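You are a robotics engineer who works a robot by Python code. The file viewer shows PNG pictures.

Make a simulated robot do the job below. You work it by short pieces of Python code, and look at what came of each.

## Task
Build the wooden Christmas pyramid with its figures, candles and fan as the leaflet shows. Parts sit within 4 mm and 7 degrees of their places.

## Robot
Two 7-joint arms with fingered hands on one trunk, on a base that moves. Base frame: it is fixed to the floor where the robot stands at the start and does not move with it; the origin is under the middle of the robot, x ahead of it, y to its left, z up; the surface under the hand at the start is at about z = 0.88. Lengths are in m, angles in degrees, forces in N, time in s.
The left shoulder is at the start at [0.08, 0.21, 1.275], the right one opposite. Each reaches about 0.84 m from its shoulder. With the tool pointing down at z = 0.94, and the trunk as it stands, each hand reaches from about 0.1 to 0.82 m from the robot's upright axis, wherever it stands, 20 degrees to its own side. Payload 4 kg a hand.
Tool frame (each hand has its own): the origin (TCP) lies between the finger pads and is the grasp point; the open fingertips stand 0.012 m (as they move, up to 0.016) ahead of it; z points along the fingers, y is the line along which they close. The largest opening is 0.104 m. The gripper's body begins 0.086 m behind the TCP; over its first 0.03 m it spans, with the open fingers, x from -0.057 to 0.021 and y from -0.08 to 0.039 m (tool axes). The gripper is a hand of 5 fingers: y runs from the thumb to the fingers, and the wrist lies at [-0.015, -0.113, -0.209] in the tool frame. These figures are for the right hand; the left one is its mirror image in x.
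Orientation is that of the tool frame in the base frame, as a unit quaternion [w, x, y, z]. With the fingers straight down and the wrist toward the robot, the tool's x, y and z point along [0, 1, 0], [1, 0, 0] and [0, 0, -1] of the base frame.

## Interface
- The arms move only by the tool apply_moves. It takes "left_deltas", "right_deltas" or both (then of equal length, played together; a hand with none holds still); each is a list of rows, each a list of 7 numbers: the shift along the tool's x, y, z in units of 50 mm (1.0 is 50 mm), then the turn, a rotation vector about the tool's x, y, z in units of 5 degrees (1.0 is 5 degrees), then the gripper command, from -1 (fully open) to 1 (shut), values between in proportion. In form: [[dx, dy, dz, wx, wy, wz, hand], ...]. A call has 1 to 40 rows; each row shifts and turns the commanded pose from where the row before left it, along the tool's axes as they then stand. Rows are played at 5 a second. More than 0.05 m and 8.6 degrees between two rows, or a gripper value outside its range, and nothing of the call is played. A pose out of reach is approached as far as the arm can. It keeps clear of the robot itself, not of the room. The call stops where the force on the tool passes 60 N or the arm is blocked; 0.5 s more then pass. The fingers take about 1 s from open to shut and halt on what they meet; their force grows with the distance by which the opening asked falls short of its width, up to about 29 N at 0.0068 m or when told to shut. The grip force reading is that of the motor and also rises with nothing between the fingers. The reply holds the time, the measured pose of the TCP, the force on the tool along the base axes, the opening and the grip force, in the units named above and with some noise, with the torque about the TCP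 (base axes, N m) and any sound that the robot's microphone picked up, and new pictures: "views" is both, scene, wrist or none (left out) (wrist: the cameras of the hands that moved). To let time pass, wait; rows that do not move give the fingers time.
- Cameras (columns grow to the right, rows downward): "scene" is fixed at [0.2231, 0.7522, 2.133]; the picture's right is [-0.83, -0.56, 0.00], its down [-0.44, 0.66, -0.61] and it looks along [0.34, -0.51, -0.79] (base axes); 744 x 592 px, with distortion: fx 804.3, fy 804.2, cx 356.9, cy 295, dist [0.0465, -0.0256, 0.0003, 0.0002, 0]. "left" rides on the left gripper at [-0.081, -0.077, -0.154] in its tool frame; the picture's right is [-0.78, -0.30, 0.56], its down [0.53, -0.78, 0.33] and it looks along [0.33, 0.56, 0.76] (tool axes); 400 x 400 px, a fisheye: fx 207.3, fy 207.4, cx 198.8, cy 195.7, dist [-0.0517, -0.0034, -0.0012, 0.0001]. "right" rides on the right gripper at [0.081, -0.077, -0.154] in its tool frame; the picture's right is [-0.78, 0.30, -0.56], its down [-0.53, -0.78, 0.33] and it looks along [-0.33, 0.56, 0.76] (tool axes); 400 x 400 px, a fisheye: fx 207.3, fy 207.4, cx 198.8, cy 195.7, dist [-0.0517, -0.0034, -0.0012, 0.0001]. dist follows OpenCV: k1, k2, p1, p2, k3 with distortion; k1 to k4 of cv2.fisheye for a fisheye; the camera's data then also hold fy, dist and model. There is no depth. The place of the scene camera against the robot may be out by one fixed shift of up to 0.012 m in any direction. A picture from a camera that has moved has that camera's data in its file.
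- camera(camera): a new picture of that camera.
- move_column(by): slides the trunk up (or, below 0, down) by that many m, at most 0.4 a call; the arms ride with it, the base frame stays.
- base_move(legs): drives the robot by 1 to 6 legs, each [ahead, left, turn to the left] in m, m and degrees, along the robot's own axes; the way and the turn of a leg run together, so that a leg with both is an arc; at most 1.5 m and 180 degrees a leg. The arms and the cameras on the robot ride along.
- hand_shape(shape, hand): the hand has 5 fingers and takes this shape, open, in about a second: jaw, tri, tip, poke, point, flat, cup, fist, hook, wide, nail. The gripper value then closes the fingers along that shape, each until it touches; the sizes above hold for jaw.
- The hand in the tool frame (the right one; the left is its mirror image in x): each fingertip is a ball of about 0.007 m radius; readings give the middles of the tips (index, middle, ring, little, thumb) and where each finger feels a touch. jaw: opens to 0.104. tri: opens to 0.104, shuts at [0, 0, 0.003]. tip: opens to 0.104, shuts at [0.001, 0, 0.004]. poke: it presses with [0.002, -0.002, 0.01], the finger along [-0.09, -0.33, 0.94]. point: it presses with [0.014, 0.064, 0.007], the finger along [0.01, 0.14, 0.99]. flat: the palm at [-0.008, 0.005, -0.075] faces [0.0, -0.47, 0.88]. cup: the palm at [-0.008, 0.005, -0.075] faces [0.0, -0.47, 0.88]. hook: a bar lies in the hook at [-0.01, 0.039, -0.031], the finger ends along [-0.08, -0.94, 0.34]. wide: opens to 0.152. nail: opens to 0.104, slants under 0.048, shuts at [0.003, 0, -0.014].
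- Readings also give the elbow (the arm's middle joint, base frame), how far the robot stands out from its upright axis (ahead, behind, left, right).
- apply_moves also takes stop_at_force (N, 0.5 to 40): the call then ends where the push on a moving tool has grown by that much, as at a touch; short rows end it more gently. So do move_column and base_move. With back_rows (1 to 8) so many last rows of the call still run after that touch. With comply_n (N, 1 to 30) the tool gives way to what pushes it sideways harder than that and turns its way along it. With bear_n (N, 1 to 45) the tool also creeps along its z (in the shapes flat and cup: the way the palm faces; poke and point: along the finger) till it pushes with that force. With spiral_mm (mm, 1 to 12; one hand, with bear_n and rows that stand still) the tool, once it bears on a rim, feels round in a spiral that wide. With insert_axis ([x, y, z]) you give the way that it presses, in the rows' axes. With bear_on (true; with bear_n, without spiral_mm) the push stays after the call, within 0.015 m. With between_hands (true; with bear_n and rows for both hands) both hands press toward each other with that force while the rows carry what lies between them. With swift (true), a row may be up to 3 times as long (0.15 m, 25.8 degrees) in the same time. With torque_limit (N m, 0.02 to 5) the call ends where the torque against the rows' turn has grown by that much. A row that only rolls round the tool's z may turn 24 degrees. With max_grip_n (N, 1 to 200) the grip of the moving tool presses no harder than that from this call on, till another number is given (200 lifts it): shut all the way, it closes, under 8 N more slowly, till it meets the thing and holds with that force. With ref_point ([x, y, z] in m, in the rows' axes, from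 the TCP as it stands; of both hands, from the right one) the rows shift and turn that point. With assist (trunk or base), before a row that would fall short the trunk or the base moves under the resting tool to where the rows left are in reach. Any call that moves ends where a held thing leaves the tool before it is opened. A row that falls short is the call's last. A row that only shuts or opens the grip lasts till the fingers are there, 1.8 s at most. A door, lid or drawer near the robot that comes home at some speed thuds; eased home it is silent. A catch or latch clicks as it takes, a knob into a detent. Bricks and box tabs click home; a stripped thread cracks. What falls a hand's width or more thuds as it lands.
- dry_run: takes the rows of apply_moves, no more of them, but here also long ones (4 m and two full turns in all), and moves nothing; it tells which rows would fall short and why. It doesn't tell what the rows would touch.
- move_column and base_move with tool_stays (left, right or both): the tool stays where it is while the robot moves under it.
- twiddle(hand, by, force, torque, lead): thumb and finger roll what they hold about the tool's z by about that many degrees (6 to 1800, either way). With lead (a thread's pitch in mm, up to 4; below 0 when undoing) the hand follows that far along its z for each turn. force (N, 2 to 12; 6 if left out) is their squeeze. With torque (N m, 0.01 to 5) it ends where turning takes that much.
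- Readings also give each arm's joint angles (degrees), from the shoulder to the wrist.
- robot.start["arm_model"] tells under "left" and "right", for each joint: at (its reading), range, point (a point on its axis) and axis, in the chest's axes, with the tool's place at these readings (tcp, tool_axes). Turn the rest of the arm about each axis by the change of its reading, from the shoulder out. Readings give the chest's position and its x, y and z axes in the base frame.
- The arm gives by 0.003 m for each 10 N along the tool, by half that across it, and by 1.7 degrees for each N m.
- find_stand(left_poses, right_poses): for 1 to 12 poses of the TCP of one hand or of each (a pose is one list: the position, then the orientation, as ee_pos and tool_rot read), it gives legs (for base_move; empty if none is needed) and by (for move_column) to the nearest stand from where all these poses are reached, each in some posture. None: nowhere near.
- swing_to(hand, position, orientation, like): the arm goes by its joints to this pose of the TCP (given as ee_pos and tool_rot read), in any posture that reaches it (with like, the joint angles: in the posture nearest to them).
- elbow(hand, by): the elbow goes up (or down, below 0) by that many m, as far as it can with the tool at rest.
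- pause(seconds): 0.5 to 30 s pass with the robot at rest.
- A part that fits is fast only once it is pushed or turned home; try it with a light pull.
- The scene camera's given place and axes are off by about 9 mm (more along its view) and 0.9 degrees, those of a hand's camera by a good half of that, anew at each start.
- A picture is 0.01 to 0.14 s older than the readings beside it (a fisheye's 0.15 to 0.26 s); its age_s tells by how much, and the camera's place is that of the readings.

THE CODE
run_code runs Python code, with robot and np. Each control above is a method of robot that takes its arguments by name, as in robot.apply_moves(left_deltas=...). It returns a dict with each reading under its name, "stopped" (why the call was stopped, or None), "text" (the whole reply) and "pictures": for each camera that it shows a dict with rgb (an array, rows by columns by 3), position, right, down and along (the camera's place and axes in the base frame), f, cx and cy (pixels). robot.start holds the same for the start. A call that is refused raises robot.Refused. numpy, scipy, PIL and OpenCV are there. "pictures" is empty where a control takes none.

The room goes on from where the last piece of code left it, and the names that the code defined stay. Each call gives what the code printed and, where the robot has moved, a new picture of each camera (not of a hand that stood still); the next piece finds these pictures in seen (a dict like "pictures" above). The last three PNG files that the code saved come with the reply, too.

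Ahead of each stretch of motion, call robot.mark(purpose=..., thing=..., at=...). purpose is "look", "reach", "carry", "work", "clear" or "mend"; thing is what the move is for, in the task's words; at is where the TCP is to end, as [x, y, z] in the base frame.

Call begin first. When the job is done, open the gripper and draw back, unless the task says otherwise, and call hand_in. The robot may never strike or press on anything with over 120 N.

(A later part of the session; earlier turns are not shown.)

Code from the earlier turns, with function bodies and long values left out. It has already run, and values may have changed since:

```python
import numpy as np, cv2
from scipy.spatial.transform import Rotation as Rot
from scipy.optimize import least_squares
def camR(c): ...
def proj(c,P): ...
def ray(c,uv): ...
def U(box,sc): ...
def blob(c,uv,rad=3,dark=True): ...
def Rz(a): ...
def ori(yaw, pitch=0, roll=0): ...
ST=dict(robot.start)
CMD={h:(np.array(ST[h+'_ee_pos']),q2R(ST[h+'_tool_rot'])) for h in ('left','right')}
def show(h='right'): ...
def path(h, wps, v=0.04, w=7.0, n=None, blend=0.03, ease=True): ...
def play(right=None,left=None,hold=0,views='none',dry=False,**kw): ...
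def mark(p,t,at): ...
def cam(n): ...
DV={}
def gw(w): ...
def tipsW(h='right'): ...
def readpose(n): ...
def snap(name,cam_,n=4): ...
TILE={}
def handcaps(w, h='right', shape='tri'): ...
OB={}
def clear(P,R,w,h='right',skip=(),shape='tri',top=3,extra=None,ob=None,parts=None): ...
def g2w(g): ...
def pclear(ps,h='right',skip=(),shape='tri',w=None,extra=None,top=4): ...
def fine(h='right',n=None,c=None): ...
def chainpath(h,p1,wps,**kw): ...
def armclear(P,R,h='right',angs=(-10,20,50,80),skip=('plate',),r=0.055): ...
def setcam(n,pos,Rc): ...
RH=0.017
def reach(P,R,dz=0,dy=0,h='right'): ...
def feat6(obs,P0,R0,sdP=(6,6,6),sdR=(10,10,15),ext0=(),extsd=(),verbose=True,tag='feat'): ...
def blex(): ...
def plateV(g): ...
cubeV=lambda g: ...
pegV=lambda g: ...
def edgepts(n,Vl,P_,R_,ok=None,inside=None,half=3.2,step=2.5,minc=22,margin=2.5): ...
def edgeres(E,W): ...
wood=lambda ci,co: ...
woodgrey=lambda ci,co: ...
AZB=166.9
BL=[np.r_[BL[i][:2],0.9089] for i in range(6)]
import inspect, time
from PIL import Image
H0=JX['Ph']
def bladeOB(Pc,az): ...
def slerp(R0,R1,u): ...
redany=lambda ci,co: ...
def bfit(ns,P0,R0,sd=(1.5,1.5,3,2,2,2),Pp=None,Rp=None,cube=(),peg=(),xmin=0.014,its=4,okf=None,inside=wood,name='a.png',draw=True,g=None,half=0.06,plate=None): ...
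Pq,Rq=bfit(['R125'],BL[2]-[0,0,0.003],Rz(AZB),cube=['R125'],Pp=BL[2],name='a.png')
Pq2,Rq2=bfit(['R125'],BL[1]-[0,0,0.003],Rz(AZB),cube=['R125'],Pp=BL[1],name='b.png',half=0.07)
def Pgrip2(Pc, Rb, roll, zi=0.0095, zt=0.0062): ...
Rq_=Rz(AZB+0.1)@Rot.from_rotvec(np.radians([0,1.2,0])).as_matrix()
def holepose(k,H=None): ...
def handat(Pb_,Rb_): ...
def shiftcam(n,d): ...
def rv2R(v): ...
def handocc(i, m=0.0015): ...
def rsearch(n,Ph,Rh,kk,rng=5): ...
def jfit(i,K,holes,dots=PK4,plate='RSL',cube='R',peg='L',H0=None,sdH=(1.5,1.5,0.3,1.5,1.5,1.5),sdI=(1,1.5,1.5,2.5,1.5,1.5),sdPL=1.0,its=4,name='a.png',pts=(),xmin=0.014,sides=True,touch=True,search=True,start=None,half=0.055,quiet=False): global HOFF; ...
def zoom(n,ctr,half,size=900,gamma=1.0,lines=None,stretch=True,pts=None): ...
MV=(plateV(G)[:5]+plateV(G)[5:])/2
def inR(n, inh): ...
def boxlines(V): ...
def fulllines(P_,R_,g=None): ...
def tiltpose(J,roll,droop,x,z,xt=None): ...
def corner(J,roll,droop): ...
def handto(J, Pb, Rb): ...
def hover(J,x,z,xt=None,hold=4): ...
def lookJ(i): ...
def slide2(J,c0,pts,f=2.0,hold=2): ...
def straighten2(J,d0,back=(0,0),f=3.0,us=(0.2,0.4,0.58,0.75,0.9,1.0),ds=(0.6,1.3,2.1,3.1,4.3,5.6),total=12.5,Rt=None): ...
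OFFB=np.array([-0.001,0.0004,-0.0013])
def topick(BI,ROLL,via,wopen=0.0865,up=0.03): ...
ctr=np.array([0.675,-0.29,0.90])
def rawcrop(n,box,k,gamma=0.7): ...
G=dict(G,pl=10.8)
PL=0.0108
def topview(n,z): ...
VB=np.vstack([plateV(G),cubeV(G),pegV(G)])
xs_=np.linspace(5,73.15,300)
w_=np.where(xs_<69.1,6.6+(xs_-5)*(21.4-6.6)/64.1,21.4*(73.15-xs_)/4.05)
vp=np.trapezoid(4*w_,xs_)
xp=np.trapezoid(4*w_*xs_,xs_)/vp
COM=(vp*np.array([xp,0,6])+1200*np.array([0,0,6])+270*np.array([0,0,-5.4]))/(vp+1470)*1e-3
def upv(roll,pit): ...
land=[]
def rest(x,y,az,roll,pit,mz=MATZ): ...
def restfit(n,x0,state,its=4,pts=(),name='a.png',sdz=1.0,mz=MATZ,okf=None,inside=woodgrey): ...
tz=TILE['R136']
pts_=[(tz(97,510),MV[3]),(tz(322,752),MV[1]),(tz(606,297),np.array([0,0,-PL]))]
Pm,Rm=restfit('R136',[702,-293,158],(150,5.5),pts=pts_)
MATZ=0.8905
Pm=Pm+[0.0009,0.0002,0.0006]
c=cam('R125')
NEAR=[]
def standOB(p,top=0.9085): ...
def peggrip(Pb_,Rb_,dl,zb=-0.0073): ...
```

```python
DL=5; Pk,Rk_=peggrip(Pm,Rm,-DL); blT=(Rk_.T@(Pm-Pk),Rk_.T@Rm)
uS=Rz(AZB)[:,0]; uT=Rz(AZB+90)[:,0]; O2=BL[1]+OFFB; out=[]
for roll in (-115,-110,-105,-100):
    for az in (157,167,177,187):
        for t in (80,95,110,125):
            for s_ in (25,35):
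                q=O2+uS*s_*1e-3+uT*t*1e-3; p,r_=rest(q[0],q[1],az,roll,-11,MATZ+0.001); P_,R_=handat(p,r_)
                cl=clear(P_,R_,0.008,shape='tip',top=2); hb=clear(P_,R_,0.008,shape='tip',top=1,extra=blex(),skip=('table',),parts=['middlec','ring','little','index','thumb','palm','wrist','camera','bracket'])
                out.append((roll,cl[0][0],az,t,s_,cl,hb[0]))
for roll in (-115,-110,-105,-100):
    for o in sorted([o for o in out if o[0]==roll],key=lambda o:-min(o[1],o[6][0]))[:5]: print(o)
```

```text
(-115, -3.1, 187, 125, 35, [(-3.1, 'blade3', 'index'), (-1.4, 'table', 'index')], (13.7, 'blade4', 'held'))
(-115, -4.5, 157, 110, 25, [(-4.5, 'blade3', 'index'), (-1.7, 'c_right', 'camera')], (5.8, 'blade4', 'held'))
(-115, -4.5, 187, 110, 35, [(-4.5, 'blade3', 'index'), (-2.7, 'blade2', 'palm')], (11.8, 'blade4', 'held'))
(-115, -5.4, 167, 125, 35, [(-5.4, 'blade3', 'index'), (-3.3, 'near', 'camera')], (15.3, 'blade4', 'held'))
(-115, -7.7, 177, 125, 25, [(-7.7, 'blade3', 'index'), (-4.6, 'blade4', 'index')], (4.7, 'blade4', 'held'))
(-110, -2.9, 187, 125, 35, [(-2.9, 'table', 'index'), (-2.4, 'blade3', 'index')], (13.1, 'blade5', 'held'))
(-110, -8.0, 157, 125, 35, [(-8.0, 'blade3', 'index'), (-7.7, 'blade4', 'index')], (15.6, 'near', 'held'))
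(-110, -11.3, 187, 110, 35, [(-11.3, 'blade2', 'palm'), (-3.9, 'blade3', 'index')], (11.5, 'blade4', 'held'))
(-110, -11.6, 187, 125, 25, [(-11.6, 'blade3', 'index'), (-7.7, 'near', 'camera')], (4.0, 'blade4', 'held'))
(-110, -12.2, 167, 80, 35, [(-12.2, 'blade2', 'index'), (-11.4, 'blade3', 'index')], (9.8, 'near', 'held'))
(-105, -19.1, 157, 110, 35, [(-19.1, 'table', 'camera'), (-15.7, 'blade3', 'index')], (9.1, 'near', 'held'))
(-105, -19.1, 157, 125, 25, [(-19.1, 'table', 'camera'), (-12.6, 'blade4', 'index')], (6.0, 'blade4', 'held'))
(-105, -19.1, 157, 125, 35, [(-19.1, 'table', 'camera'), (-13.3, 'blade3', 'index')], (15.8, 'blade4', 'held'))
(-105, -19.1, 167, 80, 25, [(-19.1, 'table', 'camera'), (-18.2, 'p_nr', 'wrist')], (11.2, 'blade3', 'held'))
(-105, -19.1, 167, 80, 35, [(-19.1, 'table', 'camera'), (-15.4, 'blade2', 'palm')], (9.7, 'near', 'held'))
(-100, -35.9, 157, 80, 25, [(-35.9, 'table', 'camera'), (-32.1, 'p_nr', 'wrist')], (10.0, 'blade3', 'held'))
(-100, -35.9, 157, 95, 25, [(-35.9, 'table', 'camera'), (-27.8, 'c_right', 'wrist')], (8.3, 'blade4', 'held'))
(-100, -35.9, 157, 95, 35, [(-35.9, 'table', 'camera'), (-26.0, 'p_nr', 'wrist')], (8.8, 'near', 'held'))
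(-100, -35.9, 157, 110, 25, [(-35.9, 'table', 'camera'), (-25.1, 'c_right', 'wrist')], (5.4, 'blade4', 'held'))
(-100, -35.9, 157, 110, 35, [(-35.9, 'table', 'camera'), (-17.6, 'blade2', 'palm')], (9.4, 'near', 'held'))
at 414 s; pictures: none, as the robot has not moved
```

```python
src=inspect.getsource(handcaps)
src=src.replace("chain([(11,26,-78),(11,40+0.42*k,-31-0.1*k),(9,33+0.75*k,-9-0.1*k),(8,t,4)],[11,9,8,7],'index')","xi=(11,9,8) if shape=='tri' else (7,3,0.3)\n    chain([(11,26,-78),(xi[0],40+0.42*k,-31-0.1*k),(xi[1],33+0.75*k,-9-0.1*k),(xi[2],t,4)],[11,9,8,7],'index')")
exec(src)
out=[]
for roll in (-115,-110):
  for pit,h in ((-5,0),(0,0),(5,0),(10,0),(-5,6),(0,6),(0,12)):
    o=[]
    for az in (157,167,177,187):
        for t in (80,95,110,125):
            for s_ in (25,35):
                q=O2+uS*s_*1e-3+uT*t*1e-3; p,r_=rest(q[0],q[1],az,roll,pit,MATZ+h*1e-3); P_,R_=handat(p,r_)
                cl=clear(P_,R_,0.014,shape='tip',top=2); hb=clear(P_,R_,0.008,shape='tip',top=1,extra=blex(),skip=('table',),parts=['middlec','ring','little','index','thumb','palm','wrist','camera','bracket'])
                o.append((min(cl[0][0],hb[0][0]),az,t,s_,round(P_[2],3),cl,hb[0]))
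    o.sort(key=lambda a:-a[0]); print(roll,pit,h,o[0]); print('      ',o[1])
```

```text
-115 -5 0 (3.1, 187, 125, 35, np.float64(0.913), [(3.1, 'blade4', 'index'), (3.6, 'blade3', 'index')], (13.8, 'blade4', 'held'))
       (1.2, 157, 110, 35, np.float64(0.913), [(1.2, 'blade4', 'index'), (2.2, 'c_right', 'camera')], (9.7, 'near', 'held'))
-115 0 0 (9.0, 187, 110, 35, np.float64(0.92), [(9.0, 'blade3', 'index'), (11.9, 'table', 'camera')], (12.3, 'blade4', 'held'))
       (7.2, 187, 125, 35, np.float64(0.92), [(7.2, 'blade4', 'index'), (7.6, 'near', 'camera')], (13.8, 'blade4', 'held'))
-115 5 0 (11.1, 187, 95, 35, np.float64(0.925), [(11.1, 'table', 'camera'), (11.6, 'near', 'camera')], (15.0, 'blade4', 'held'))
       (11.1, 187, 110, 35, np.float64(0.925), [(11.1, 'table', 'camera'), (12.1, 'near', 'camera')], (12.2, 'blade4', 'held'))
-115 10 0 (9.8, 187, 80, 35, np.float64(0.931), [(9.8, 'table', 'camera'), (10.6, 'near', 'camera')], (19.9, 'near', 'held'))
       (9.8, 187, 95, 35, np.float64(0.931), [(9.8, 'table', 'camera'), (11.2, 'near', 'camera')], (16.6, 'blade4', 'held'))
-115 -5 6 (6.1, 187, 110, 35, np.float64(0.919), [(6.1, 'blade3', 'index'), (11.2, 'blade2', 'palm')], (12.3, 'blade4', 'held'))
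       (6.0, 187, 125, 35, np.float64(0.919), [(6.0, 'blade4', 'index'), (8.9, 'blade3', 'index')], (14.0, 'blade5', 'held'))
-115 0 6 (13.0, 187, 110, 35, np.float64(0.926), [(14.5, 'blade3', 'index'), (15.4, 'blade4', 'index')], (13.0, 'blade4', 'held'))
       (11.4, 187, 95, 35, np.float64(0.926), [(11.4, 'blade3', 'index'), (14.2, 'blade2', 'index')], (15.3, 'blade4', 'held'))
-115 0 12 (17.2, 187, 95, 35, np.float64(0.932), [(17.2, 'blade3', 'index'), (18.7, 'near', 'camera')], (17.2, 'blade4', 'held'))
       (15.1, 157, 125, 35, np.float64(0.932), [(15.1, 'blade4', 'index'), (17.8, 'cross', 'wrist')], (16.4, 'near', 'held'))
-110 -5 0 (-4.2, 187, 110, 25, np.float64(0.912), [(-4.2, 'table', 'camera'), (-4.1, 'blade3', 'index')], (1.8, 'blade4', 'held'))
       (-4.2, 187, 110, 35, np.float64(0.912), [(-4.2, 'table', 'camera'), (-3.2, 'blade2', 'palm')], (11.5, 'blade4', 'held'))
-110 0 0 (-4.8, 157, 125, 25, np.float64(0.918), [(-4.8, 'table', 'camera'), (0.6, 'blade4', 'index')], (5.8, 'blade4', 'held'))
       (-4.8, 157, 125, 35, np.float64(0.918), [(-4.8, 'table', 'camera'), (1.6, 'blade4', 'index')], (15.7, 'blade4', 'held'))
-110 5 0 (-6.2, 157, 125, 25, np.float64(0.924), [(-6.2, 'table', 'camera'), (2.3, 'plate', 'camera')], (7.7, 'blade4', 'held'))
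       (-6.2, 157, 125, 35, np.float64(0.924), [(-6.2, 'table', 'camera'), (3.8, 'plate', 'camera')], (16.4, 'blade4', 'held'))
-110 10 0 (-8.1, 157, 125, 25, np.float64(0.93), [(-8.1, 'table', 'camera'), (2.3, 'plate', 'camera')], (11.8, 'blade4', 'held'))
       (-8.1, 157, 125, 35, np.float64(0.93), [(-8.1, 'table', 'camera'), (3.7, 'plate', 'camera')], (17.7, 'near', 'held'))
-110 -5 6 (1.8, 187, 110, 35, np.float64(0.918), [(1.8, 'table', 'camera'), (2.4, 'blade2', 'palm')], (12.4, 'blade4', 'held'))
       (1.8, 187, 125, 35, np.float64(0.918), [(1.8, 'table', 'camera'), (3.5, 'near', 'camera')], (12.8, 'blade5', 'held'))
-110 0 6 (1.2, 157, 125, 25, np.float64(0.924), [(1.2, 'table', 'camera'), (2.6, 'c_right', 'wrist')], (7.8, 'blade4', 'held'))
       (1.2, 157, 125, 35, np.float64(0.924), [(1.2, 'table', 'camera'), (5.3, 'plate', 'camera')], (16.7, 'blade4', 'held'))
-110 0 12 (7.2, 157, 125, 35, np.float64(0.93), [(7.2, 'table', 'camera'), (7.8, 'plate', 'camera')], (17.1, 'near', 'held'))
       (7.2, 187, 80, 35, np.float64(0.93), [(7.2, 'table', 'camera'), (8.6, 'near', 'camera')], (19.5, 'near', 'held'))
at 414 s; pictures: none, as the robot has not moved
```

```python
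def Cgrip(Pb_,Rb_,roll=0,zi=0.009,pitch=0):
    Rl=ori(-90,pitch,roll); return Pb_+Rb_@(np.array([0,0,zi])-Rl@[0.0002,0,0.0035]),Rb_@Rl
for az,t in ((187,100),(177,105),(180,105)):
    q=O2+uS*0.035+uT*t*1e-3; p,r_=rest(q[0],q[1],az,-114,3,MATZ+0.004); P_,R_=handat(p,r_); b=reach(P_,R_)
    print(az,t,P_,clear(P_,R_,0.016,shape='tip',top=4),b and int(b[0]),armclear(P_,R_,angs=(0,30,60,90)))
    q2=q+Rz(az-90)[:,0]*0.012; p2,r2=rest(q2[0],q2[1],az,-31,11.7,MATZ)
    for ro in (-10,0,10):
        P_,R_=Cgrip(p2,r2,ro); b=reach(P_,R_); print('   C',ro,P_,clear(P_,R_,0.026,shape='tip',top=3),b and int(b[0]))
for az in (137,197):
    print(az,[(ro,(lambda b:b and int(b[0]))(reach(*Cgrip(H0+Rz(az)[:,0]*RH,Rz(az),ro)))) for ro in (-30,-20,-10,0,10)])
g=gw(0.019); Pp_=Pk-Rk_[:,2]*0.024; P,R=CMD['right']
ps=path('right',[(0.5*(P+Pp_)+[0,0,0.012],slerp(R,Rk_,0.6),g),(Pp_,Rk_,g)],v=0.02,w=7.5,blend=0.03)
print(len(ps),pclear(ps,'right',shape='tip',top=5))
```

```text
187 100 [ 0.66   -0.2872  0.9268] [(12.1, 'table', 'camera'), (13.1, 'near', 'camera'), (14.5, 'blade3', 'index'), (17.0, 'blade2', 'index')] 58 [(0, 92, 'table'), (30, 94, 'table'), (60, 100, 'table'), (90, 106, 'near')]
   C -10 [ 0.6582 -0.2915  0.9117] [(1.0, 'blade5', 'thumb'), (1.0, 'table', 'thumb'), (6.6, 'blade4', 'thumb')] 8
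   C 0 [ 0.6588 -0.2914  0.9119] [(1.0, 'table', 'thumb'), (3.8, 'blade4', 'thumb'), (6.4, 'blade5', 'thumb')] None
   C 10 [ 0.6594 -0.2913  0.9119] [(0.3, 'blade4', 'thumb'), (1.0, 'table', 'thumb'), (11.9, 'blade5', 'thumb')] None
177 105 [ 0.6605 -0.292   0.9268] [(-5.7, 'near', 'camera'), (12.1, 'table', 'camera'), (15.5, 'blade3', 'index'), (17.1, 'blade4', 'index')] 50 [(0, 92, 'table'), (30, 91, 'near'), (60, 93, 'near'), (90, 94, 'cross')]
   C -10 [ 0.658  -0.2959  0.9117] [(-4.3, 'blade5', 'thumb'), (1.0, 'table', 'thumb'), (11.9, 'blade4', 'thumb')] 27
   C 0 [ 0.6586 -0.2959  0.9119] [(0.4, 'blade5', 'thumb'), (1.0, 'table', 'thumb'), (9.8, 'blade4', 'thumb')] 12
   C 10 [ 0.6592 -0.2959  0.9119] [(1.0, 'table', 'thumb'), (4.2, 'blade5', 'thumb'), (7.0, 'blade4', 'thumb')] None
180 105 [ 0.66   -0.292   0.9268] [(-2.6, 'near', 'camera'), (12.1, 'table', 'camera'), (15.4, 'blade3', 'index'), (17.7, 'blade4', 'index')] 52 [(0, 92, 'table'), (30, 94, 'table'), (60, 96, 'near'), (90, 100, 'near')]
   C -10 [ 0.6577 -0.296   0.9117] [(-3.8, 'blade5', 'thumb'), (1.0, 'table', 'thumb'), (10.7, 'blade4', 'thumb')] 22
   C 0 [ 0.6583 -0.296   0.9119] [(0.8, 'blade5', 'thumb'), (1.0, 'table', 'thumb'), (8.4, 'blade4', 'thumb')] 3
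   C 10 [ 0.6589 -0.296   0.9119] [(1.0, 'table', 'thumb'), (5.5, 'blade4', 'thumb'), (5.5, 'blade5', 'thumb')] None
137 [(-30, 36), (-20, 41), (-10, 45), (0, 48), (10, 49)]
197 [(-30, 51), (-20, 45), (-10, 38), (0, 31), (10, 22)]
10 [(13.2, 'blade4', 'thumb', 9), (14.4, 'blade5', 'little', 9), (29.3, 'blade3', 'thumb', 9), (29.6, 'table', 'thumb', 9), (32.1, 'far', 'index', 9)]
at 414 s; pictures: none, as the robot has not moved
```

```python
c=cam('R125'); HP={}
for k,u in dict(b1=(104.3,123.5),c2=(165,130.5),c3=(186,161),c1=(138,97.5),p1=(161,76),n1=(11,251),n2=(68,290),n3=(118,313),n4=(157,323)).items():
    u=blob(c,u,2.6 if k[0]!='n' else 3.5); r_=ray(c,u); HP[k]=c['position']+r_*(0.908-c['position'][2])/r_[2]
for i in range(1,6): HP['b%d'%(i+1)]=HP['b1']+uT*0.06*i
print({k:v[:2].round(4) for k,v in HP.items()}, Pq, Pq2)
def standanchor(n,keys,verbose=True):
    DV.pop(n,None); c0=cam(n); d=np.zeros(6)
    def cc(d): q=dict(c0); q['position']=c0['position']+d[:3]*1e-3; q['right'],q['down'],q['along']=(rv2R(d[3:])@camR(c0)).T; return q
    W=np.array([HP[k] for k in keys])
    for it in range(2):
        us_=np.array([blob(c0,proj(cc(d),w)[0],max(2.5,0.0035*c0['f']/np.linalg.norm(w-c0['position']))) for w in W])
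        s=least_squares(lambda d:np.r_[((proj(cc(d),W)-us_)/0.3).ravel(),d[:3]/2.5,d[3:]/0.15],d,loss='soft_l1'); d=s.x
    if verbose: print(n,'cam off',d.round(1),'res',(proj(cc(d),W)-us_).round(1).tolist())
    q=cc(d); setcam(n,q['position'],camR(q)); P,R=readpose(n); dR=rv2R(d[3:]); return q['position']+dR@(P-c0['position']),dR@R
for n,keys,b in (('R126',('b1','c2','c3','c1','n2','n3','n4'),'b3'),('R127',('b1','c2','c3','c1','n2','n3','n4'),'b3'),('R133',('b1','b3','c2','c3','n3','n4'),'b4'),('R134',('b1','b3','c2','c3','n3','n4'),'b4')):
    P_,R_=standanchor(n,keys); T=np.array([[0,0.046,0.0037],[0,-0.046,0.0037]])@R_.T+P_; print('   tips',((T-HP[b])@Rq_*1e3).round(1).tolist())
```

```text
{'b1': array([ 0.7312, -0.1487]), 'c2': array([ 0.7767, -0.2163]), 'c3': array([ 0.7658, -0.2666]), 'c1': array([ 0.7879, -0.1663]), 'p1': array([ 0.8463, -0.1797]), 'n1': array([ 0.6084, -0.1147]), 'n2': array([ 0.5922, -0.1678]), 'n3': array([ 0.5798, -0.2206]), 'n4': array([ 0.5677, -0.2735]), 'b2': array([ 0.7176, -0.2071]), 'b3': array([ 0.704 , -0.2655]), 'b4': array([ 0.6904, -0.324 ]), 'b5': array([ 0.6768, -0.3824]), 'b6': array([ 0.6632, -0.4408])} [ 0.705  -0.2656  0.9076] [ 0.7179 -0.2071  0.9078]
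R126 cam off [ 0.5  1.4  0.2 -0.  -0.  -0. ] res [[0.0, 0.1], [-0.0, -0.1], [0.0, 0.1], [0.0, -0.1], [-0.0, -0.1], [-0.1, 0.0], [0.1, 0.1]]
   tips [[-13.2, -1.3, 10.0], [78.7, -1.6, 6.9]]
R127 cam off [-0.3  0.8 -1.2 -0.  -0.1 -0.1] res [[0.0, 0.1], [-0.0, 0.0], [0.1, 0.0], [0.0, -0.1], [-0.0, -0.1], [-0.1, 0.0], [0.1, -0.0]]
   tips [[-13.8, -0.6, 8.8], [78.2, -0.8, 5.7]]
R133 cam off [ 0.1  1.4 -0.7 -0.  -0.1 -0. ] res [[-0.0, 0.0], [1.0, 2.0], [-0.2, -0.2], [0.0, -0.1], [-0.0, -0.1], [-0.1, -0.0]]
   tips [[-11.2, -0.2, 11.4], [80.7, -0.3, 7.7]]
R134 cam off [ 0.2  2.5  0.2  0.  -0.1 -0.1] res [[0.0, -0.0], [0.9, 2.0], [-0.1, -0.2], [-0.0, -0.1], [-0.0, -0.1], [-0.2, -0.0]]
   tips [[-13.5, -0.9, 9.7], [78.4, -1.2, 6.0]]
at 414 s; pictures: none, as the robot has not moved
```

```python
def Ptarget(b,ROLL):
    Pc=HP[b]+[0.0005,0,-0.0004]; Pg,Rg=Pgrip2(Pc,Rq_,ROLL,zi=0.0087,zt=0.0057); return Pg+Rq_@[-0.0010,-0.0002,0],Rg,Pc
Pg,Rg,Pc=Ptarget('b5',-25); P,R=CMD['right']; g=gw(0.089); Pg_=Pg-np.array([0.0002,0.002,0])
print(((np.array([[0,0.046,0.0037],[0,-0.046,0.0037]])@Rg.T+Pg-HP['b5'])@Rq_*1e3).round(1))
ps=[(P+[0,0,0.004],R,gw(0.03))]
ps=chainpath('right',ps,[(0.5*(P+Pg_)+[0,0,0.02],slerp(R,Rg,0.5),gw(0.07)),(Pg_+[0,0,0.028],Rg,g)],v=0.016,blend=0.01,ease=False)+[(Pg_+[0,0,z],Rg,g) for z in (0.026,0.02,0.011,0.004,0.001)]
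print(len(ps),pclear(ps,'right',shape='tip',top=5),[round(g2w(p[2]),3) for p in ps])
mark('reach','fan blade 5',Pg); r=play(right=ps,hold=3); show('right'); print(ST['right_fingertips'])
snap('R137','right',6); fine('right','R137')
P_,R_=standanchor('R137',('b1','c2','c3','n3','n4')); T=np.array([[0,0.046,0.0037],[0,-0.046,0.0037]])@R_.T+P_; print('tips',((T-HP['b5'])@Rq_*1e3).round(1).tolist(),'to go',((Pg-P_)*1e3).round(1))
Pq3,Rq3=bfit(['R137'],Pc,Rq_,cube=['R137'],name='a.png',sd=(1,1,0.5,2,1,1),okf={'R137':handocc(137,off=P_-CMD['right'][0])})
```

```text
[[-13.4  -0.1   8.1]
 [ 78.6  -0.1   5.2]]
10 [(-2.7, 'blade5', 'thumb', 7), (14.4, 'table', 'thumb', 9), (24.6, 'blade4', 'index', 0), (35.0, 'blade6', 'thumb', 7), (49.2, 'blade3', 'index', 0)] [0.03, 0.05, 0.07, 0.079, 0.089, 0.089, 0.089, 0.089, 0.089, 0.089]
t 416.5 right P [ 0.6452 -0.3736  0.9175] err mm [ 0.3  1.7 -0.8] rot err [ 0.27  0.04 -0.06] F [-0.1, 0.5, 0.1] T [-0.03, 0.01, 0.0] w 0.0902 gf 0.0 stopped None
[[-0.0002, 0.0513, 0.0042], [-0.0095, -0.0025, -0.0472], [-0.0257, -0.0069, -0.0552], [-0.0365, -0.0083, -0.0617], [0.0003, -0.0524, 0.0024]]
fine right [ 0.6448 -0.374   0.918 ] vs cmd mm [-0.1  1.3 -0.3] deg [ 0.19  0.06 -0.07]
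Traceback (most recent call last):
  File "code302", line 10, in <module>
    P_,R_=standanchor('R137',('b1','c2','c3','n3','n4')); T=np.array([[0,0.046,0.0037],[0,-0.046,0.0037]])@R_.T+P_; print('tips',((T-HP['b5'])@Rq_*1e3).round(1).tolist(),'to go',((Pg-P_)*1e3).round(1))
          ~~~~~~~~~~~^^^^^^^^^^^^^^^^^^^^^^^^^^^^^^^^^^^
  File "code301", line 11, in standanchor
    us_=np.array([blob(c0,proj(cc(d),w)[0],max(2.5,0.0035*c0['f']/np.linalg.norm(w-c0['position']))) for w in W])
                  ~~~~^^^^^^^^^^^^^^^^^^^^^^^^^^^^^^^^^^^^^^^^^^^^^^^^^^^^^^^^^^^^^^^^^^^^^^^^^^^^^^
  File "code4", line 48, in blob
    bg=np.median(p[ring]); w=(bg-p) if dark else (p-bg)
                 ~^^^^^^
IndexError: boolean index did not match indexed array along axis 1; size of axis is 0 but size of corresponding boolean axis is 19
at 417 s; pictures: scene, right
```

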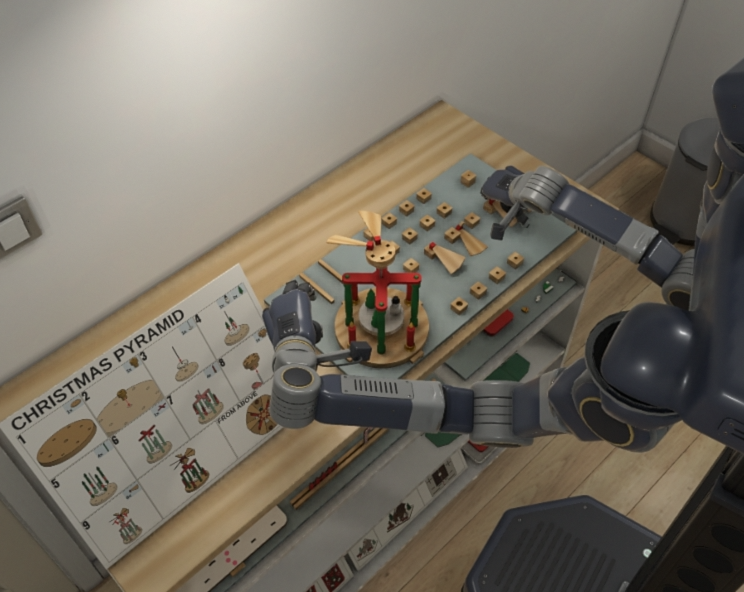

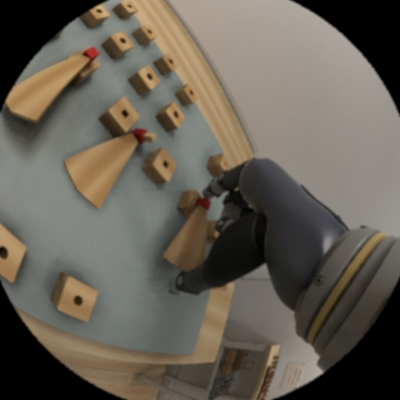

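```python
c=cam('R136'); P_,R_=standanchor('R136',('b1','c2','c3','n2','n3','n4')); c=cam('R136')
for k in ('b3','b4'):
    u=blob(c,proj(c,HP[k])[0],3); r_=ray(c,u); q=c['position']+r_*(0.908-c['position'][2])/r_[2]; print(k,((q-HP[k])*1e3).round(1),((q-HP[k])@Rq_*1e3).round(1))
P_,R_=standanchor('R137',('c2','c3','n3','n4','b4')); T=np.array([[0,0.046,0.0037],[0,-0.046,0.0037]])@R_.T+P_; print('tips',((T-HP['b5'])@Rq_*1e3).round(1).tolist(),'to go',((Pg-P_)*1e3).round(1))
Pq3,Rq3=bfit(['R137'],Pc,Rq_,cube=['R137'],name='a.png',sd=(1,1,0.5,2,1,1),okf={'R137':handocc(137,off=P_-CMD['right'][0])})
Image.fromarray(np.hstack([rawcrop(n,(155,180,225,300),9) for n in ('R126','R133','R137')])).save('b.png')
```

```text
Traceback (most recent call last):
  File "code303", line 1, in <module>
    c=cam('R136'); P_,R_=standanchor('R136',('b1','c2','c3','n2','n3','n4')); c=cam('R136')
                         ~~~~~~~~~~~^^^^^^^^^^^^^^^^^^^^^^^^^^^^^^^^^^^^^^^^
  File "code301", line 11, in standanchor
    us_=np.array([blob(c0,proj(cc(d),w)[0],max(2.5,0.0035*c0['f']/np.linalg.norm(w-c0['position']))) for w in W])
                  ~~~~^^^^^^^^^^^^^^^^^^^^^^^^^^^^^^^^^^^^^^^^^^^^^^^^^^^^^^^^^^^^^^^^^^^^^^^^^^^^^^
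  File "code4", line 48, in blob
    bg=np.median(p[ring]); w=(bg-p) if dark else (p-bg)
                 ~^^^^^^
IndexError: boolean index did not match indexed array along axis 1; size of axis is 0 but size of corresponding boolean axis is 17
at 417 s; pictures: none, as the robot has not moved
```

```python
src=inspect.getsource(standanchor).replace("    W=np.array([HP[k] for k in keys])","    keys=[k for k in keys if (lambda u:min(u)>13 and max(u)<386 and np.hypot(*(u-198))<205)(proj(c0,HP[k])[0])]; W=np.array([HP[k] for k in keys])").replace("print(n,'cam off',","print(n,keys,'cam off',")
exec(src)
P_,R_=standanchor('R136',('b1','c1','c2','c3','n2','n3','n4')); c=cam('R136')
for k in ('b3','b4'):
    u=blob(c,proj(c,HP[k])[0],3); r_=ray(c,u); q=c['position']+r_*(0.908-c['position'][2])/r_[2]; print(k,((q-HP[k])*1e3).round(1),((q-HP[k])@Rq_*1e3).round(1))
P_,R_=standanchor('R137',('c1','c2','c3','n3','n4','b4')); T=np.array([[0,0.046,0.0037],[0,-0.046,0.0037]])@R_.T+P_; print('tips',((T-HP['b5'])@Rq_*1e3).round(1).tolist(),'to go',((Pg-P_)*1e3).round(1))
Pq3,Rq3=bfit(['R137'],Pc,Rq_,cube=['R137'],name='a.png',sd=(1,1,0.5,2,1,1),okf={'R137':handocc(137,off=P_-CMD['right'][0])})
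Image.fromarray(np.hstack([rawcrop(n,(155,180,225,300),9) for n in ('R126','R133','R137')])).save('b.png')
```

```text
R136 ['b1', 'c1', 'c2', 'c3', 'n3', 'n4'] cam off [ 0.2  2.5  0.4  0.  -0.1 -0. ] res [[0.0, 0.1], [-0.0, -0.0], [-0.1, -0.2], [0.2, 0.1], [0.0, -0.0], [-0.1, 0.0]]
b3 [1.2 1.7 0. ] [-0.8 -1.9 -0. ]
b4 [1.8 2.1 0. ] [-1.3 -2.4 -0. ]
R137 ['c2', 'c3', 'n4', 'b4'] cam off [ 0.4  3.2  0.6 -0.  -0.1 -0.1] res [[-0.2, -0.2], [-0.0, -0.0], [-0.1, -0.2], [0.9, 3.0]]
tips [[-13.0, -2.4, 9.6], [79.0, -2.6, 6.6]] to go [-0.1 -2.4 -1.4]
bfit [ 0.6787 -0.3817  0.9076] d [ 1.4  0.7  0.  -1.9 -0.5  0.2] sd [0.3 0.6 0.4 1.1 0.5 0.5] [('R137', 'p', 43, -0.06, 0.4), ('R137', 'c', 13, -0.12, 0.51)]
at 417 s; pictures: a.png, b.png
```

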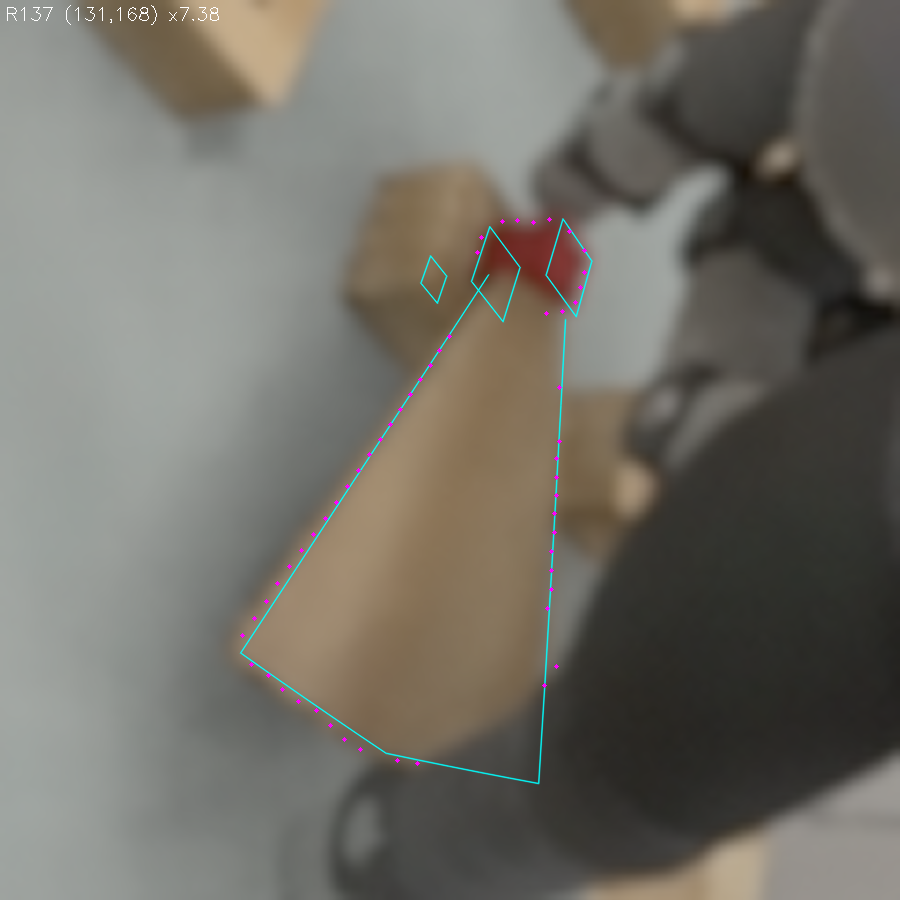

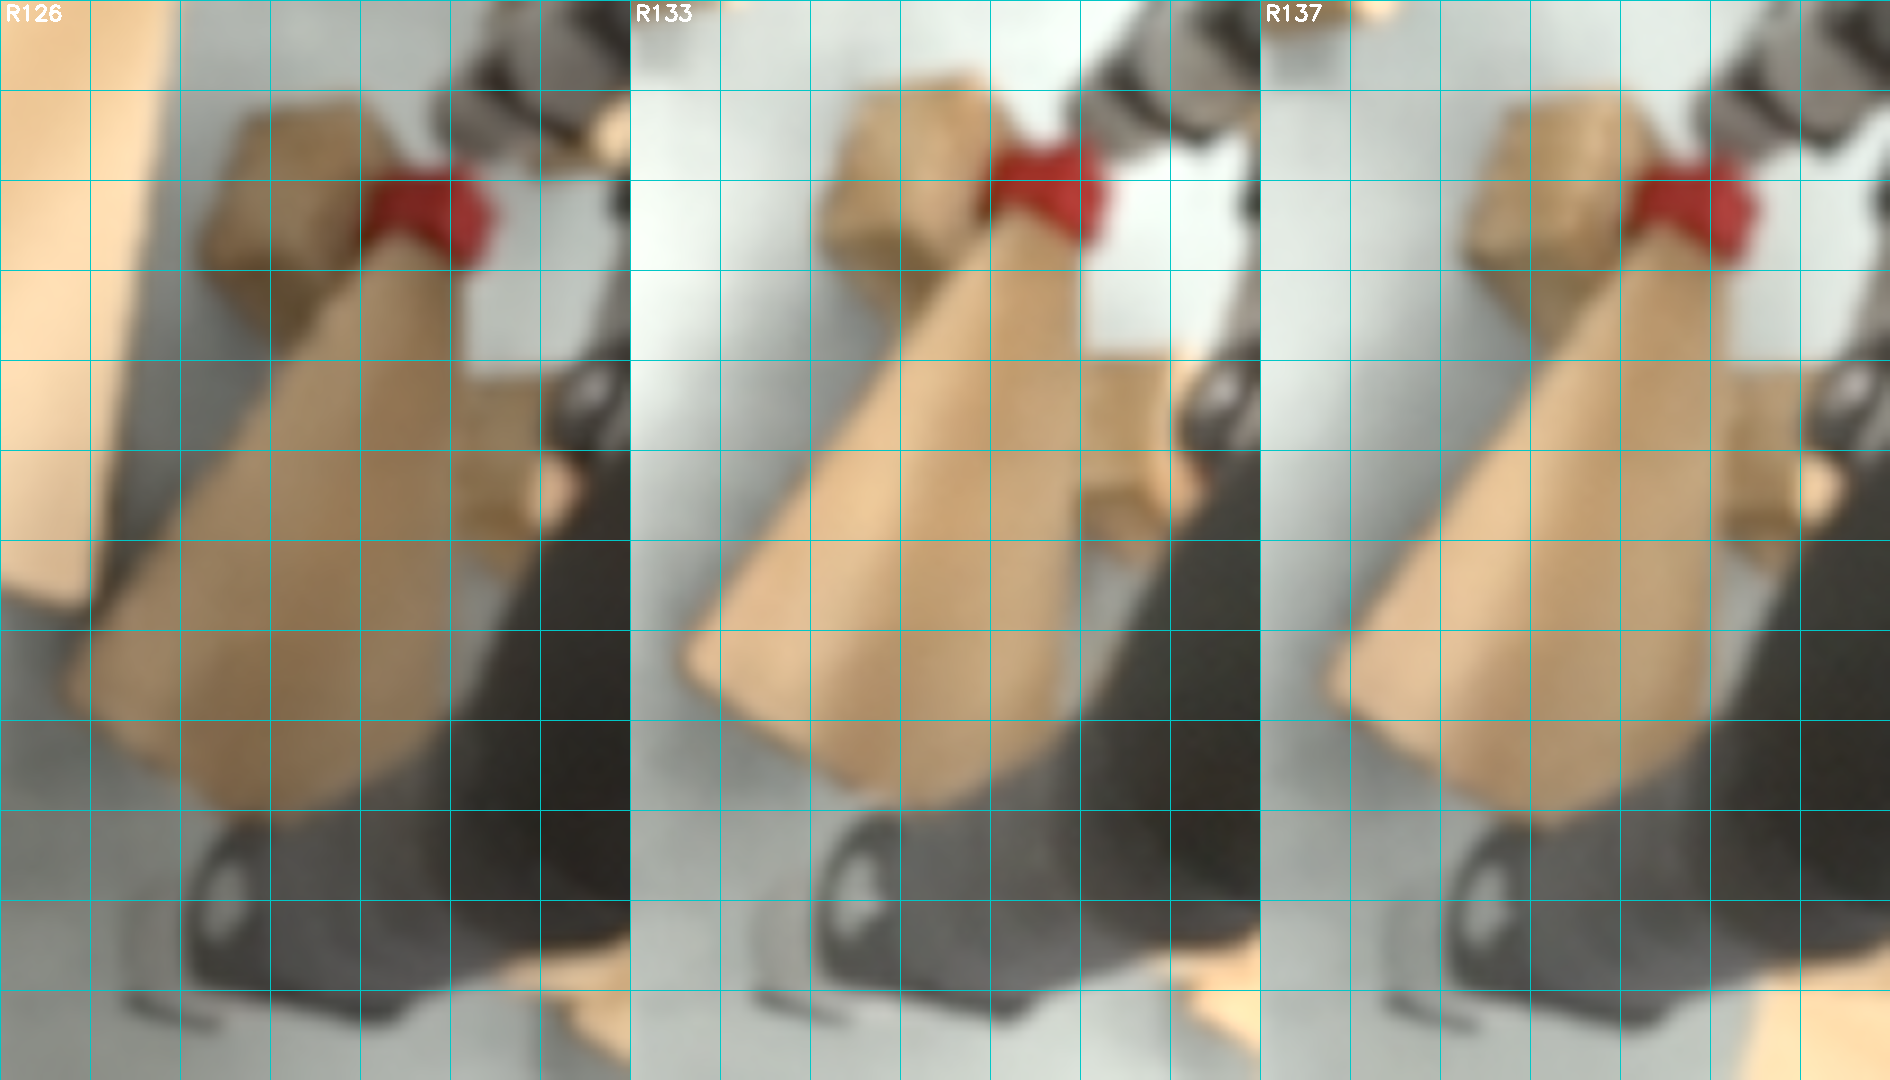

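```python
P,R=CMD['right']; d=Rq_@np.array([-0.0014,0.0011,-0.0016])
ps=[(P+d*0.7,R,gw(0.087)),(P+d,R,gw(0.083)),(P+d,R,gw(0.081)),(P+d,R,1.0)]
r=play(right=ps,hold=3,max_grip_n=9); show('right'); print(ST['right_fingertips'],ST['right_touch'])
snap('R138','right',6); fine('right','R138')
P_,R_=standanchor('R138',('c1','c2','c3','n3','n4')); T=np.array([[0,0.046,0.0037],[0,-0.046,0.0037]])@R_.T+P_; print('tips',((T-Pq3)@Rq_*1e3).round(1).tolist())
blT=(R_.T@(Pq3-P_),R_.T@Rq_); print(blT[0])
Image.fromarray(np.hstack([rawcrop(n,(155,180,225,300),9) for n in ('R127','R134','R138')])).save('b.png')
```

```text
t 418.9 right P [ 0.6462 -0.3762  0.9163] err mm [ 0.3 -0.8 -0.1] rot err [-0.   -0.06  0.18] F [-1.4, 0.5, -0.4] T [-0.02, 0.06, 0.02] w 0.0765 gf 9.2 stopped None
[[0.0004, 0.0437, 0.0046], [-0.0093, -0.0027, -0.0571], [-0.0245, -0.006, -0.0647], [-0.0369, -0.006, -0.0695], [-0.0005, -0.0436, 0.0029]] [[0.0005, 0.0383, 0.0049], None, None, None, [0.0009, -0.0384, 0.0013]]
fine right [ 0.6461 -0.3765  0.9166] vs cmd mm [ 0.1 -1.1  0.2] deg [ 0.03 -0.05  0.06]
R138 ['c2', 'c3', 'n4'] cam off [ 0.3  3.2  0.5  0.  -0.  -0. ] res [[-0.1, -0.1], [0.2, 0.1], [-0.1, -0.0]]
tips [[-12.9, 0.7, 8.3], [79.0, 0.6, 5.3]]
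[0.0039 0.0328 0.0105]
at 419 s; pictures: scene, right, b.png
```

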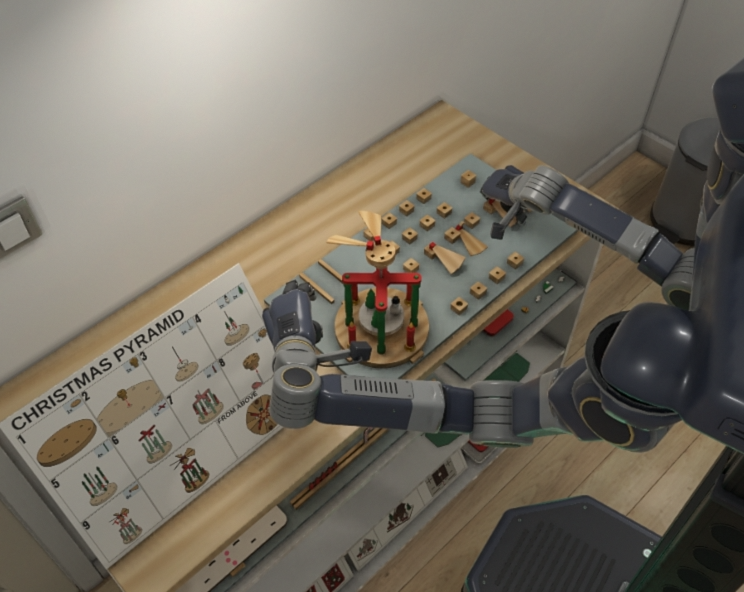

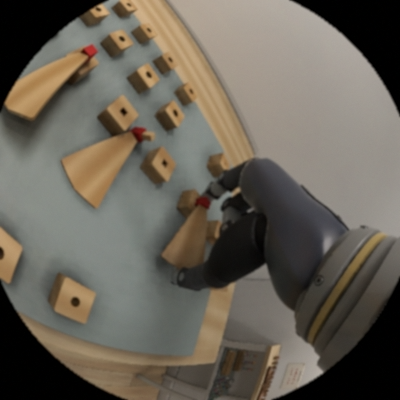

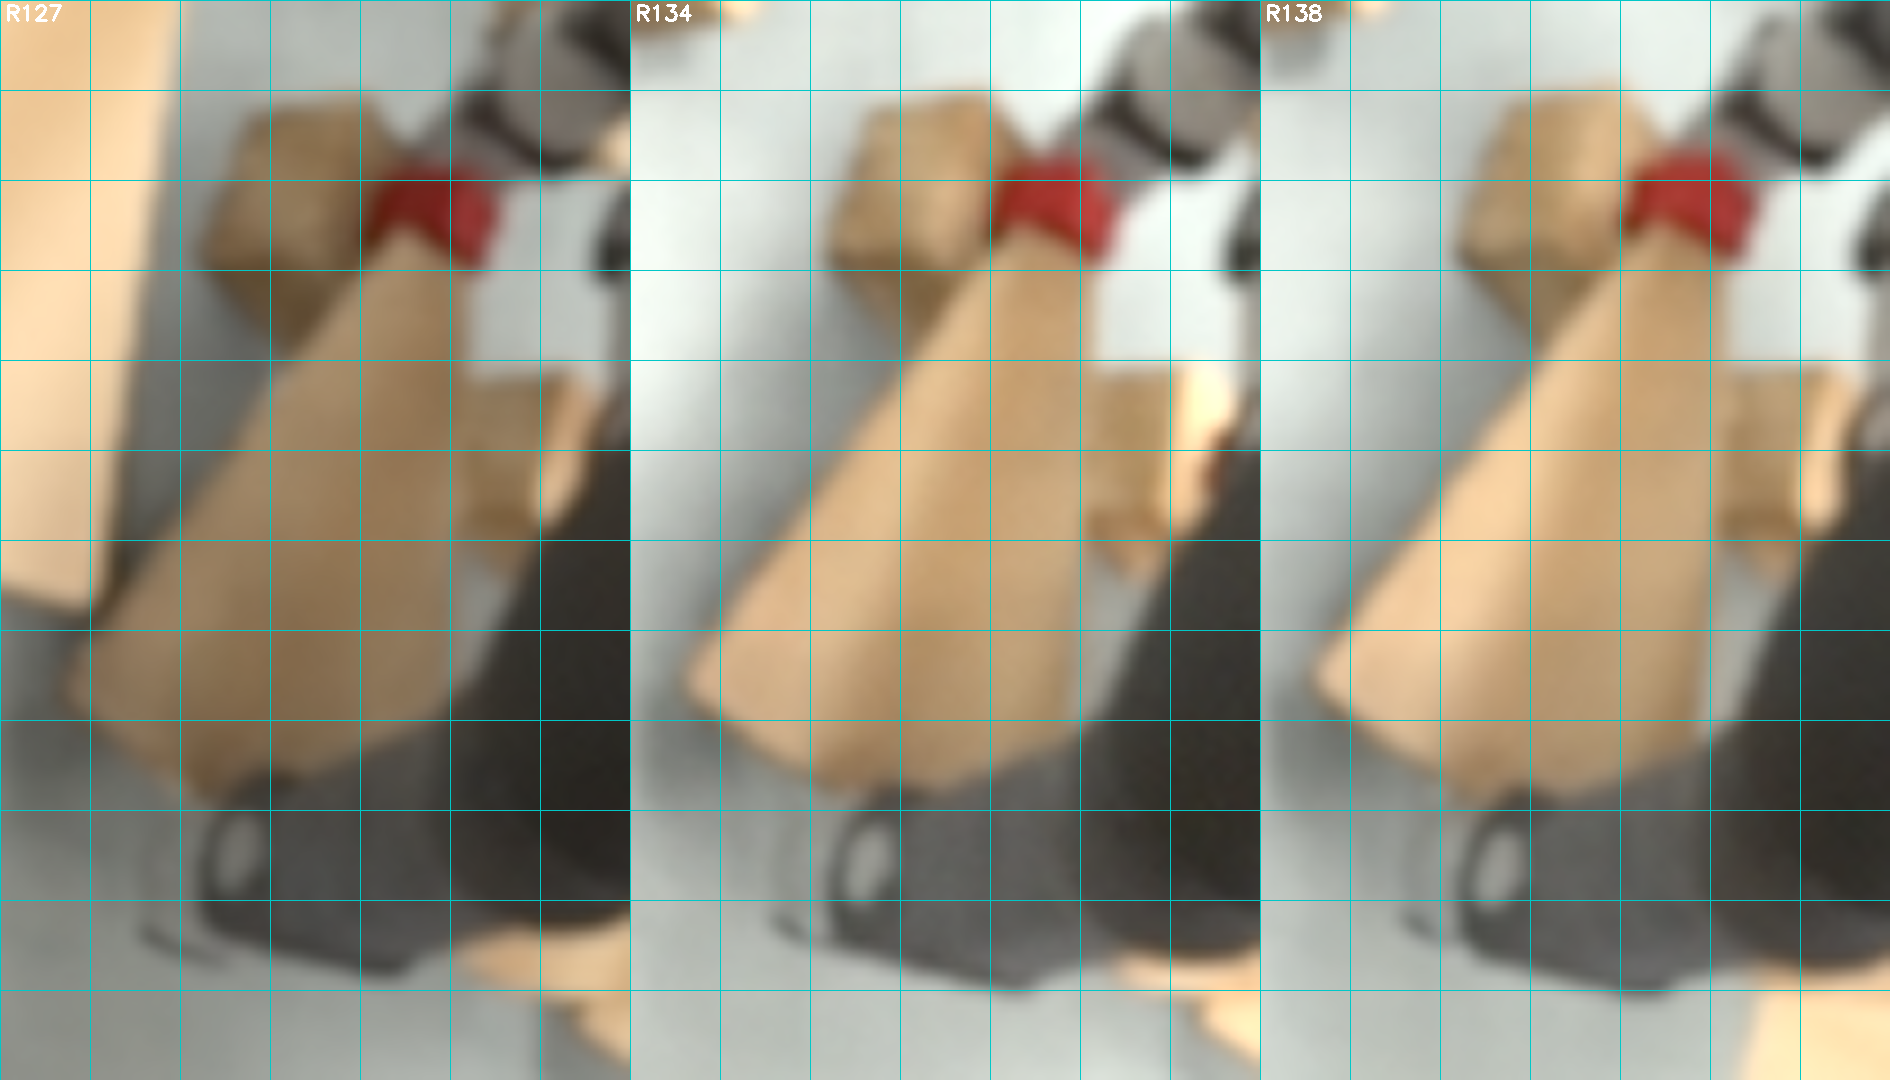

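```python
P,R=CMD['right']; mark('carry','fan blade 5',P+[0,0,0.05]); d=uS*0.0008
ps=[(P+d*min(1,(i+1)/2)+[0,0,z],R,1.0) for i,z in enumerate((0.001,0.003,0.0055,0.008,0.0105,0.013,0.016,0.021,0.03,0.04,0.045))]
r=play(right=ps,hold=2); show('right'); print(ST['right_fingertips'],ST['right_touch'])
snap('R139','right',8); fine('right','R139'); P,R=CMD['right']
Pq5,Rq5=bfit(['R139'],P+R@blT[0],R@blT[1],cube=['R139'],peg=['R139'],name='a.png',sd=(1,1,1,2,1,1),okf={'R139':handocc(139,off=np.zeros(3))},inside=woodgrey)
T=tipsW('right'); print('tips in blade frame',((T[[0,4]]-Pq5)@Rq5*1000).round(1))
```

```text
t 421.6 right P [ 0.6448 -0.3763  0.9618] err mm [-0.5  0.1  0.2] rot err [ 0.06  0.02 -0.05] F [0.0, 0.4, -0.7] T [0.0, -0.04, 0.0] w 0.0697 gf 9.0 stopped None
[[-0.0005, 0.0411, 0.0051], [-0.0086, -0.002, -0.0594], [-0.0249, -0.0044, -0.0648], [-0.0374, -0.0059, -0.0711], [-0.0005, -0.0389, 0.0026]] [[0.0008, 0.0371, -0.0003], None, None, None, [-0.0002, -0.038, -0.0152]]
fine right [ 0.6449 -0.3763  0.9623] vs cmd mm [-0.4  0.   0.7] deg [ 0.04 -0.01 -0.06]
bfit [ 0.6773 -0.3835  0.9519] d [ 0.1  1.2 -0.8  4.2 -0.8 -0.4] sd [0.6 1.1 0.8 1.4 1.  0.9] [('R139', 'p', 3, 0.07, 0.16), ('R139', 'c', 10, -0.04, 0.36), ('R139', 'g', 7, 0.02, 0.58)]
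tips in blade frame [[-8.2  3.5  7.8]
 [71.8  2.9  6.4]]
at 422 s; pictures: scene, right, a.png
```

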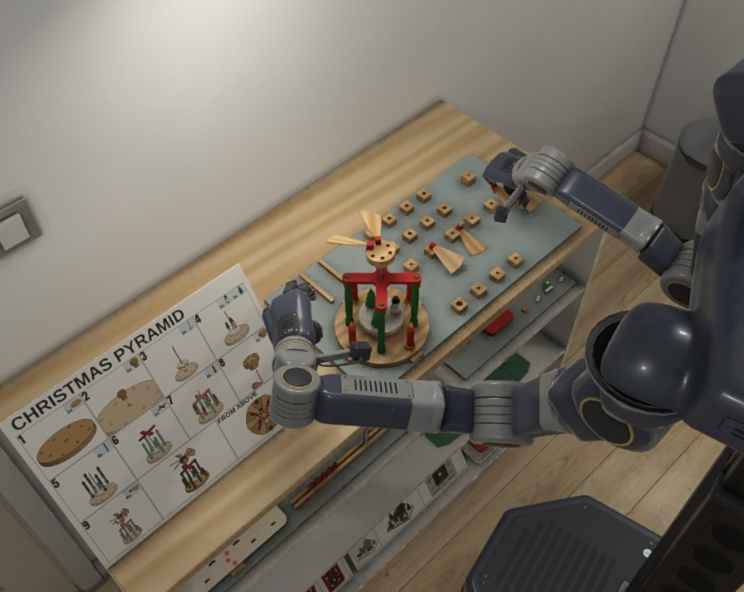

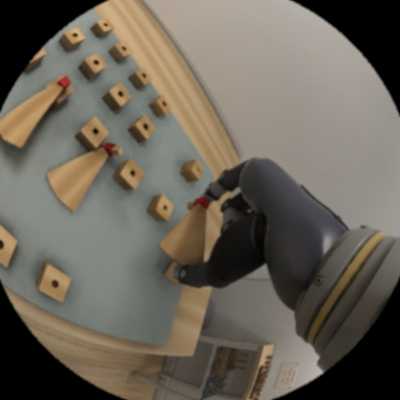

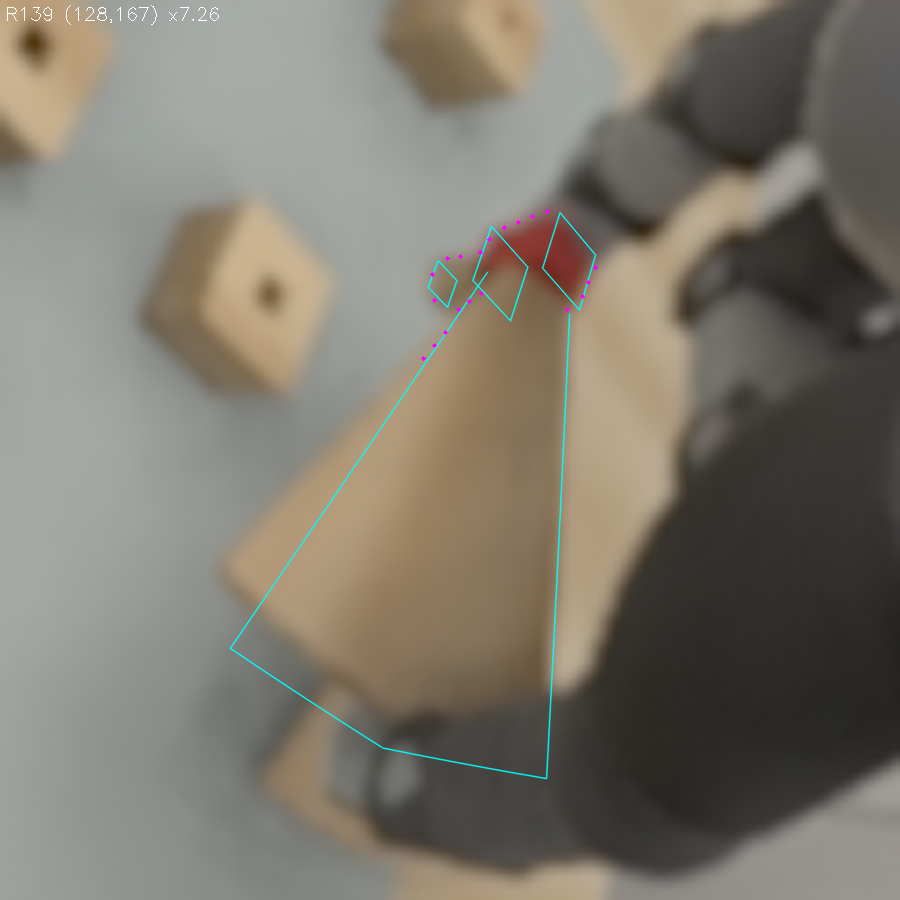

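```python
lookJ(140); P,R=CMD['right']
tz=U((128,167),7.26)
obs=[('R139','pt',tz(220,570),MV[1],0.6),('R139','pt',tz(540,258),np.array([0,0,0.006]),0.8),('R139','pt',tz(440,285),np.array([0,0,-PL]),0.8)]
P1=P+R@blT[0]; R1=R@blT[1]@rv2R([0,-11,0]); P1=P1+R@blT[1]@[0,0,0.003]
P1,R1,_=feat6(obs,P1,R1,sdP=(2,2,2),sdR=(8,8,8))
Pq5,Rq5=bfit(['R139'],P1,R1,cube=['R139'],peg=['R139'],name='a.png',sd=(2,2,2,5,4,4),okf={'R139':handocc(139,off=np.zeros(3))},inside=wood)
T=tipsW('right'); print('tips in blade frame',((T[[0,4]]-Pq5)@Rq5*1000).round(1),'touch',((np.array([ST['right_touch'][0],ST['right_touch'][4]])@R.T+P-Pq5)@Rq5*1000).round(1),'rot',np.degrees(Rot.from_matrix((R@blT[1]).T@Rq5).as_rotvec()).round(1))
Image.fromarray(np.hstack([zoom('L140',Pq5+Rq5@[0.035,0,0.005],0.06,lines=fulllines(Pq5,Rq5)),zoom('S140',Pq5+Rq5@[0.035,0,0.005],0.06,lines=fulllines(Pq5,Rq5))])).save('b.png')
```

```text
fine right [ 0.6449 -0.3763  0.9623] vs cmd mm [0. 0. 0.] deg [0. 0. 0.]
feat [ 0.6773 -0.3823  0.9532] shift [ 0.19  2.36 -2.57] yaw 156.3 tilt [6.22 1.18] ext [] sd [1.27 2.39 1.82 3.32 2.33 1.03] res [ 0.  -0.1  0.3  0.1 -0.1 -0.4]
bfit [ 0.6766 -0.3821  0.9531] d [-0.8  0.2 -0.1 -2.7 -0.4 -0.5] sd [0.4 0.6 0.4 0.9 0.3 0.3] [('R139', 'p', 42, -0.02, 0.21), ('R139', 'c', 9, -0.13, 0.45), ('R139', 'g', 7, 0.04, 0.48)]
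tips in blade frame [[-9.   2.4  7.7]
 [69.1 16.6 -2.1]] touch [[-3.8 -0.1 11.4]
 [72.1  9.3 13.9]] rot [  0.5  -6.8 -11.1]
at 422 s; pictures: a.png, b.png
```

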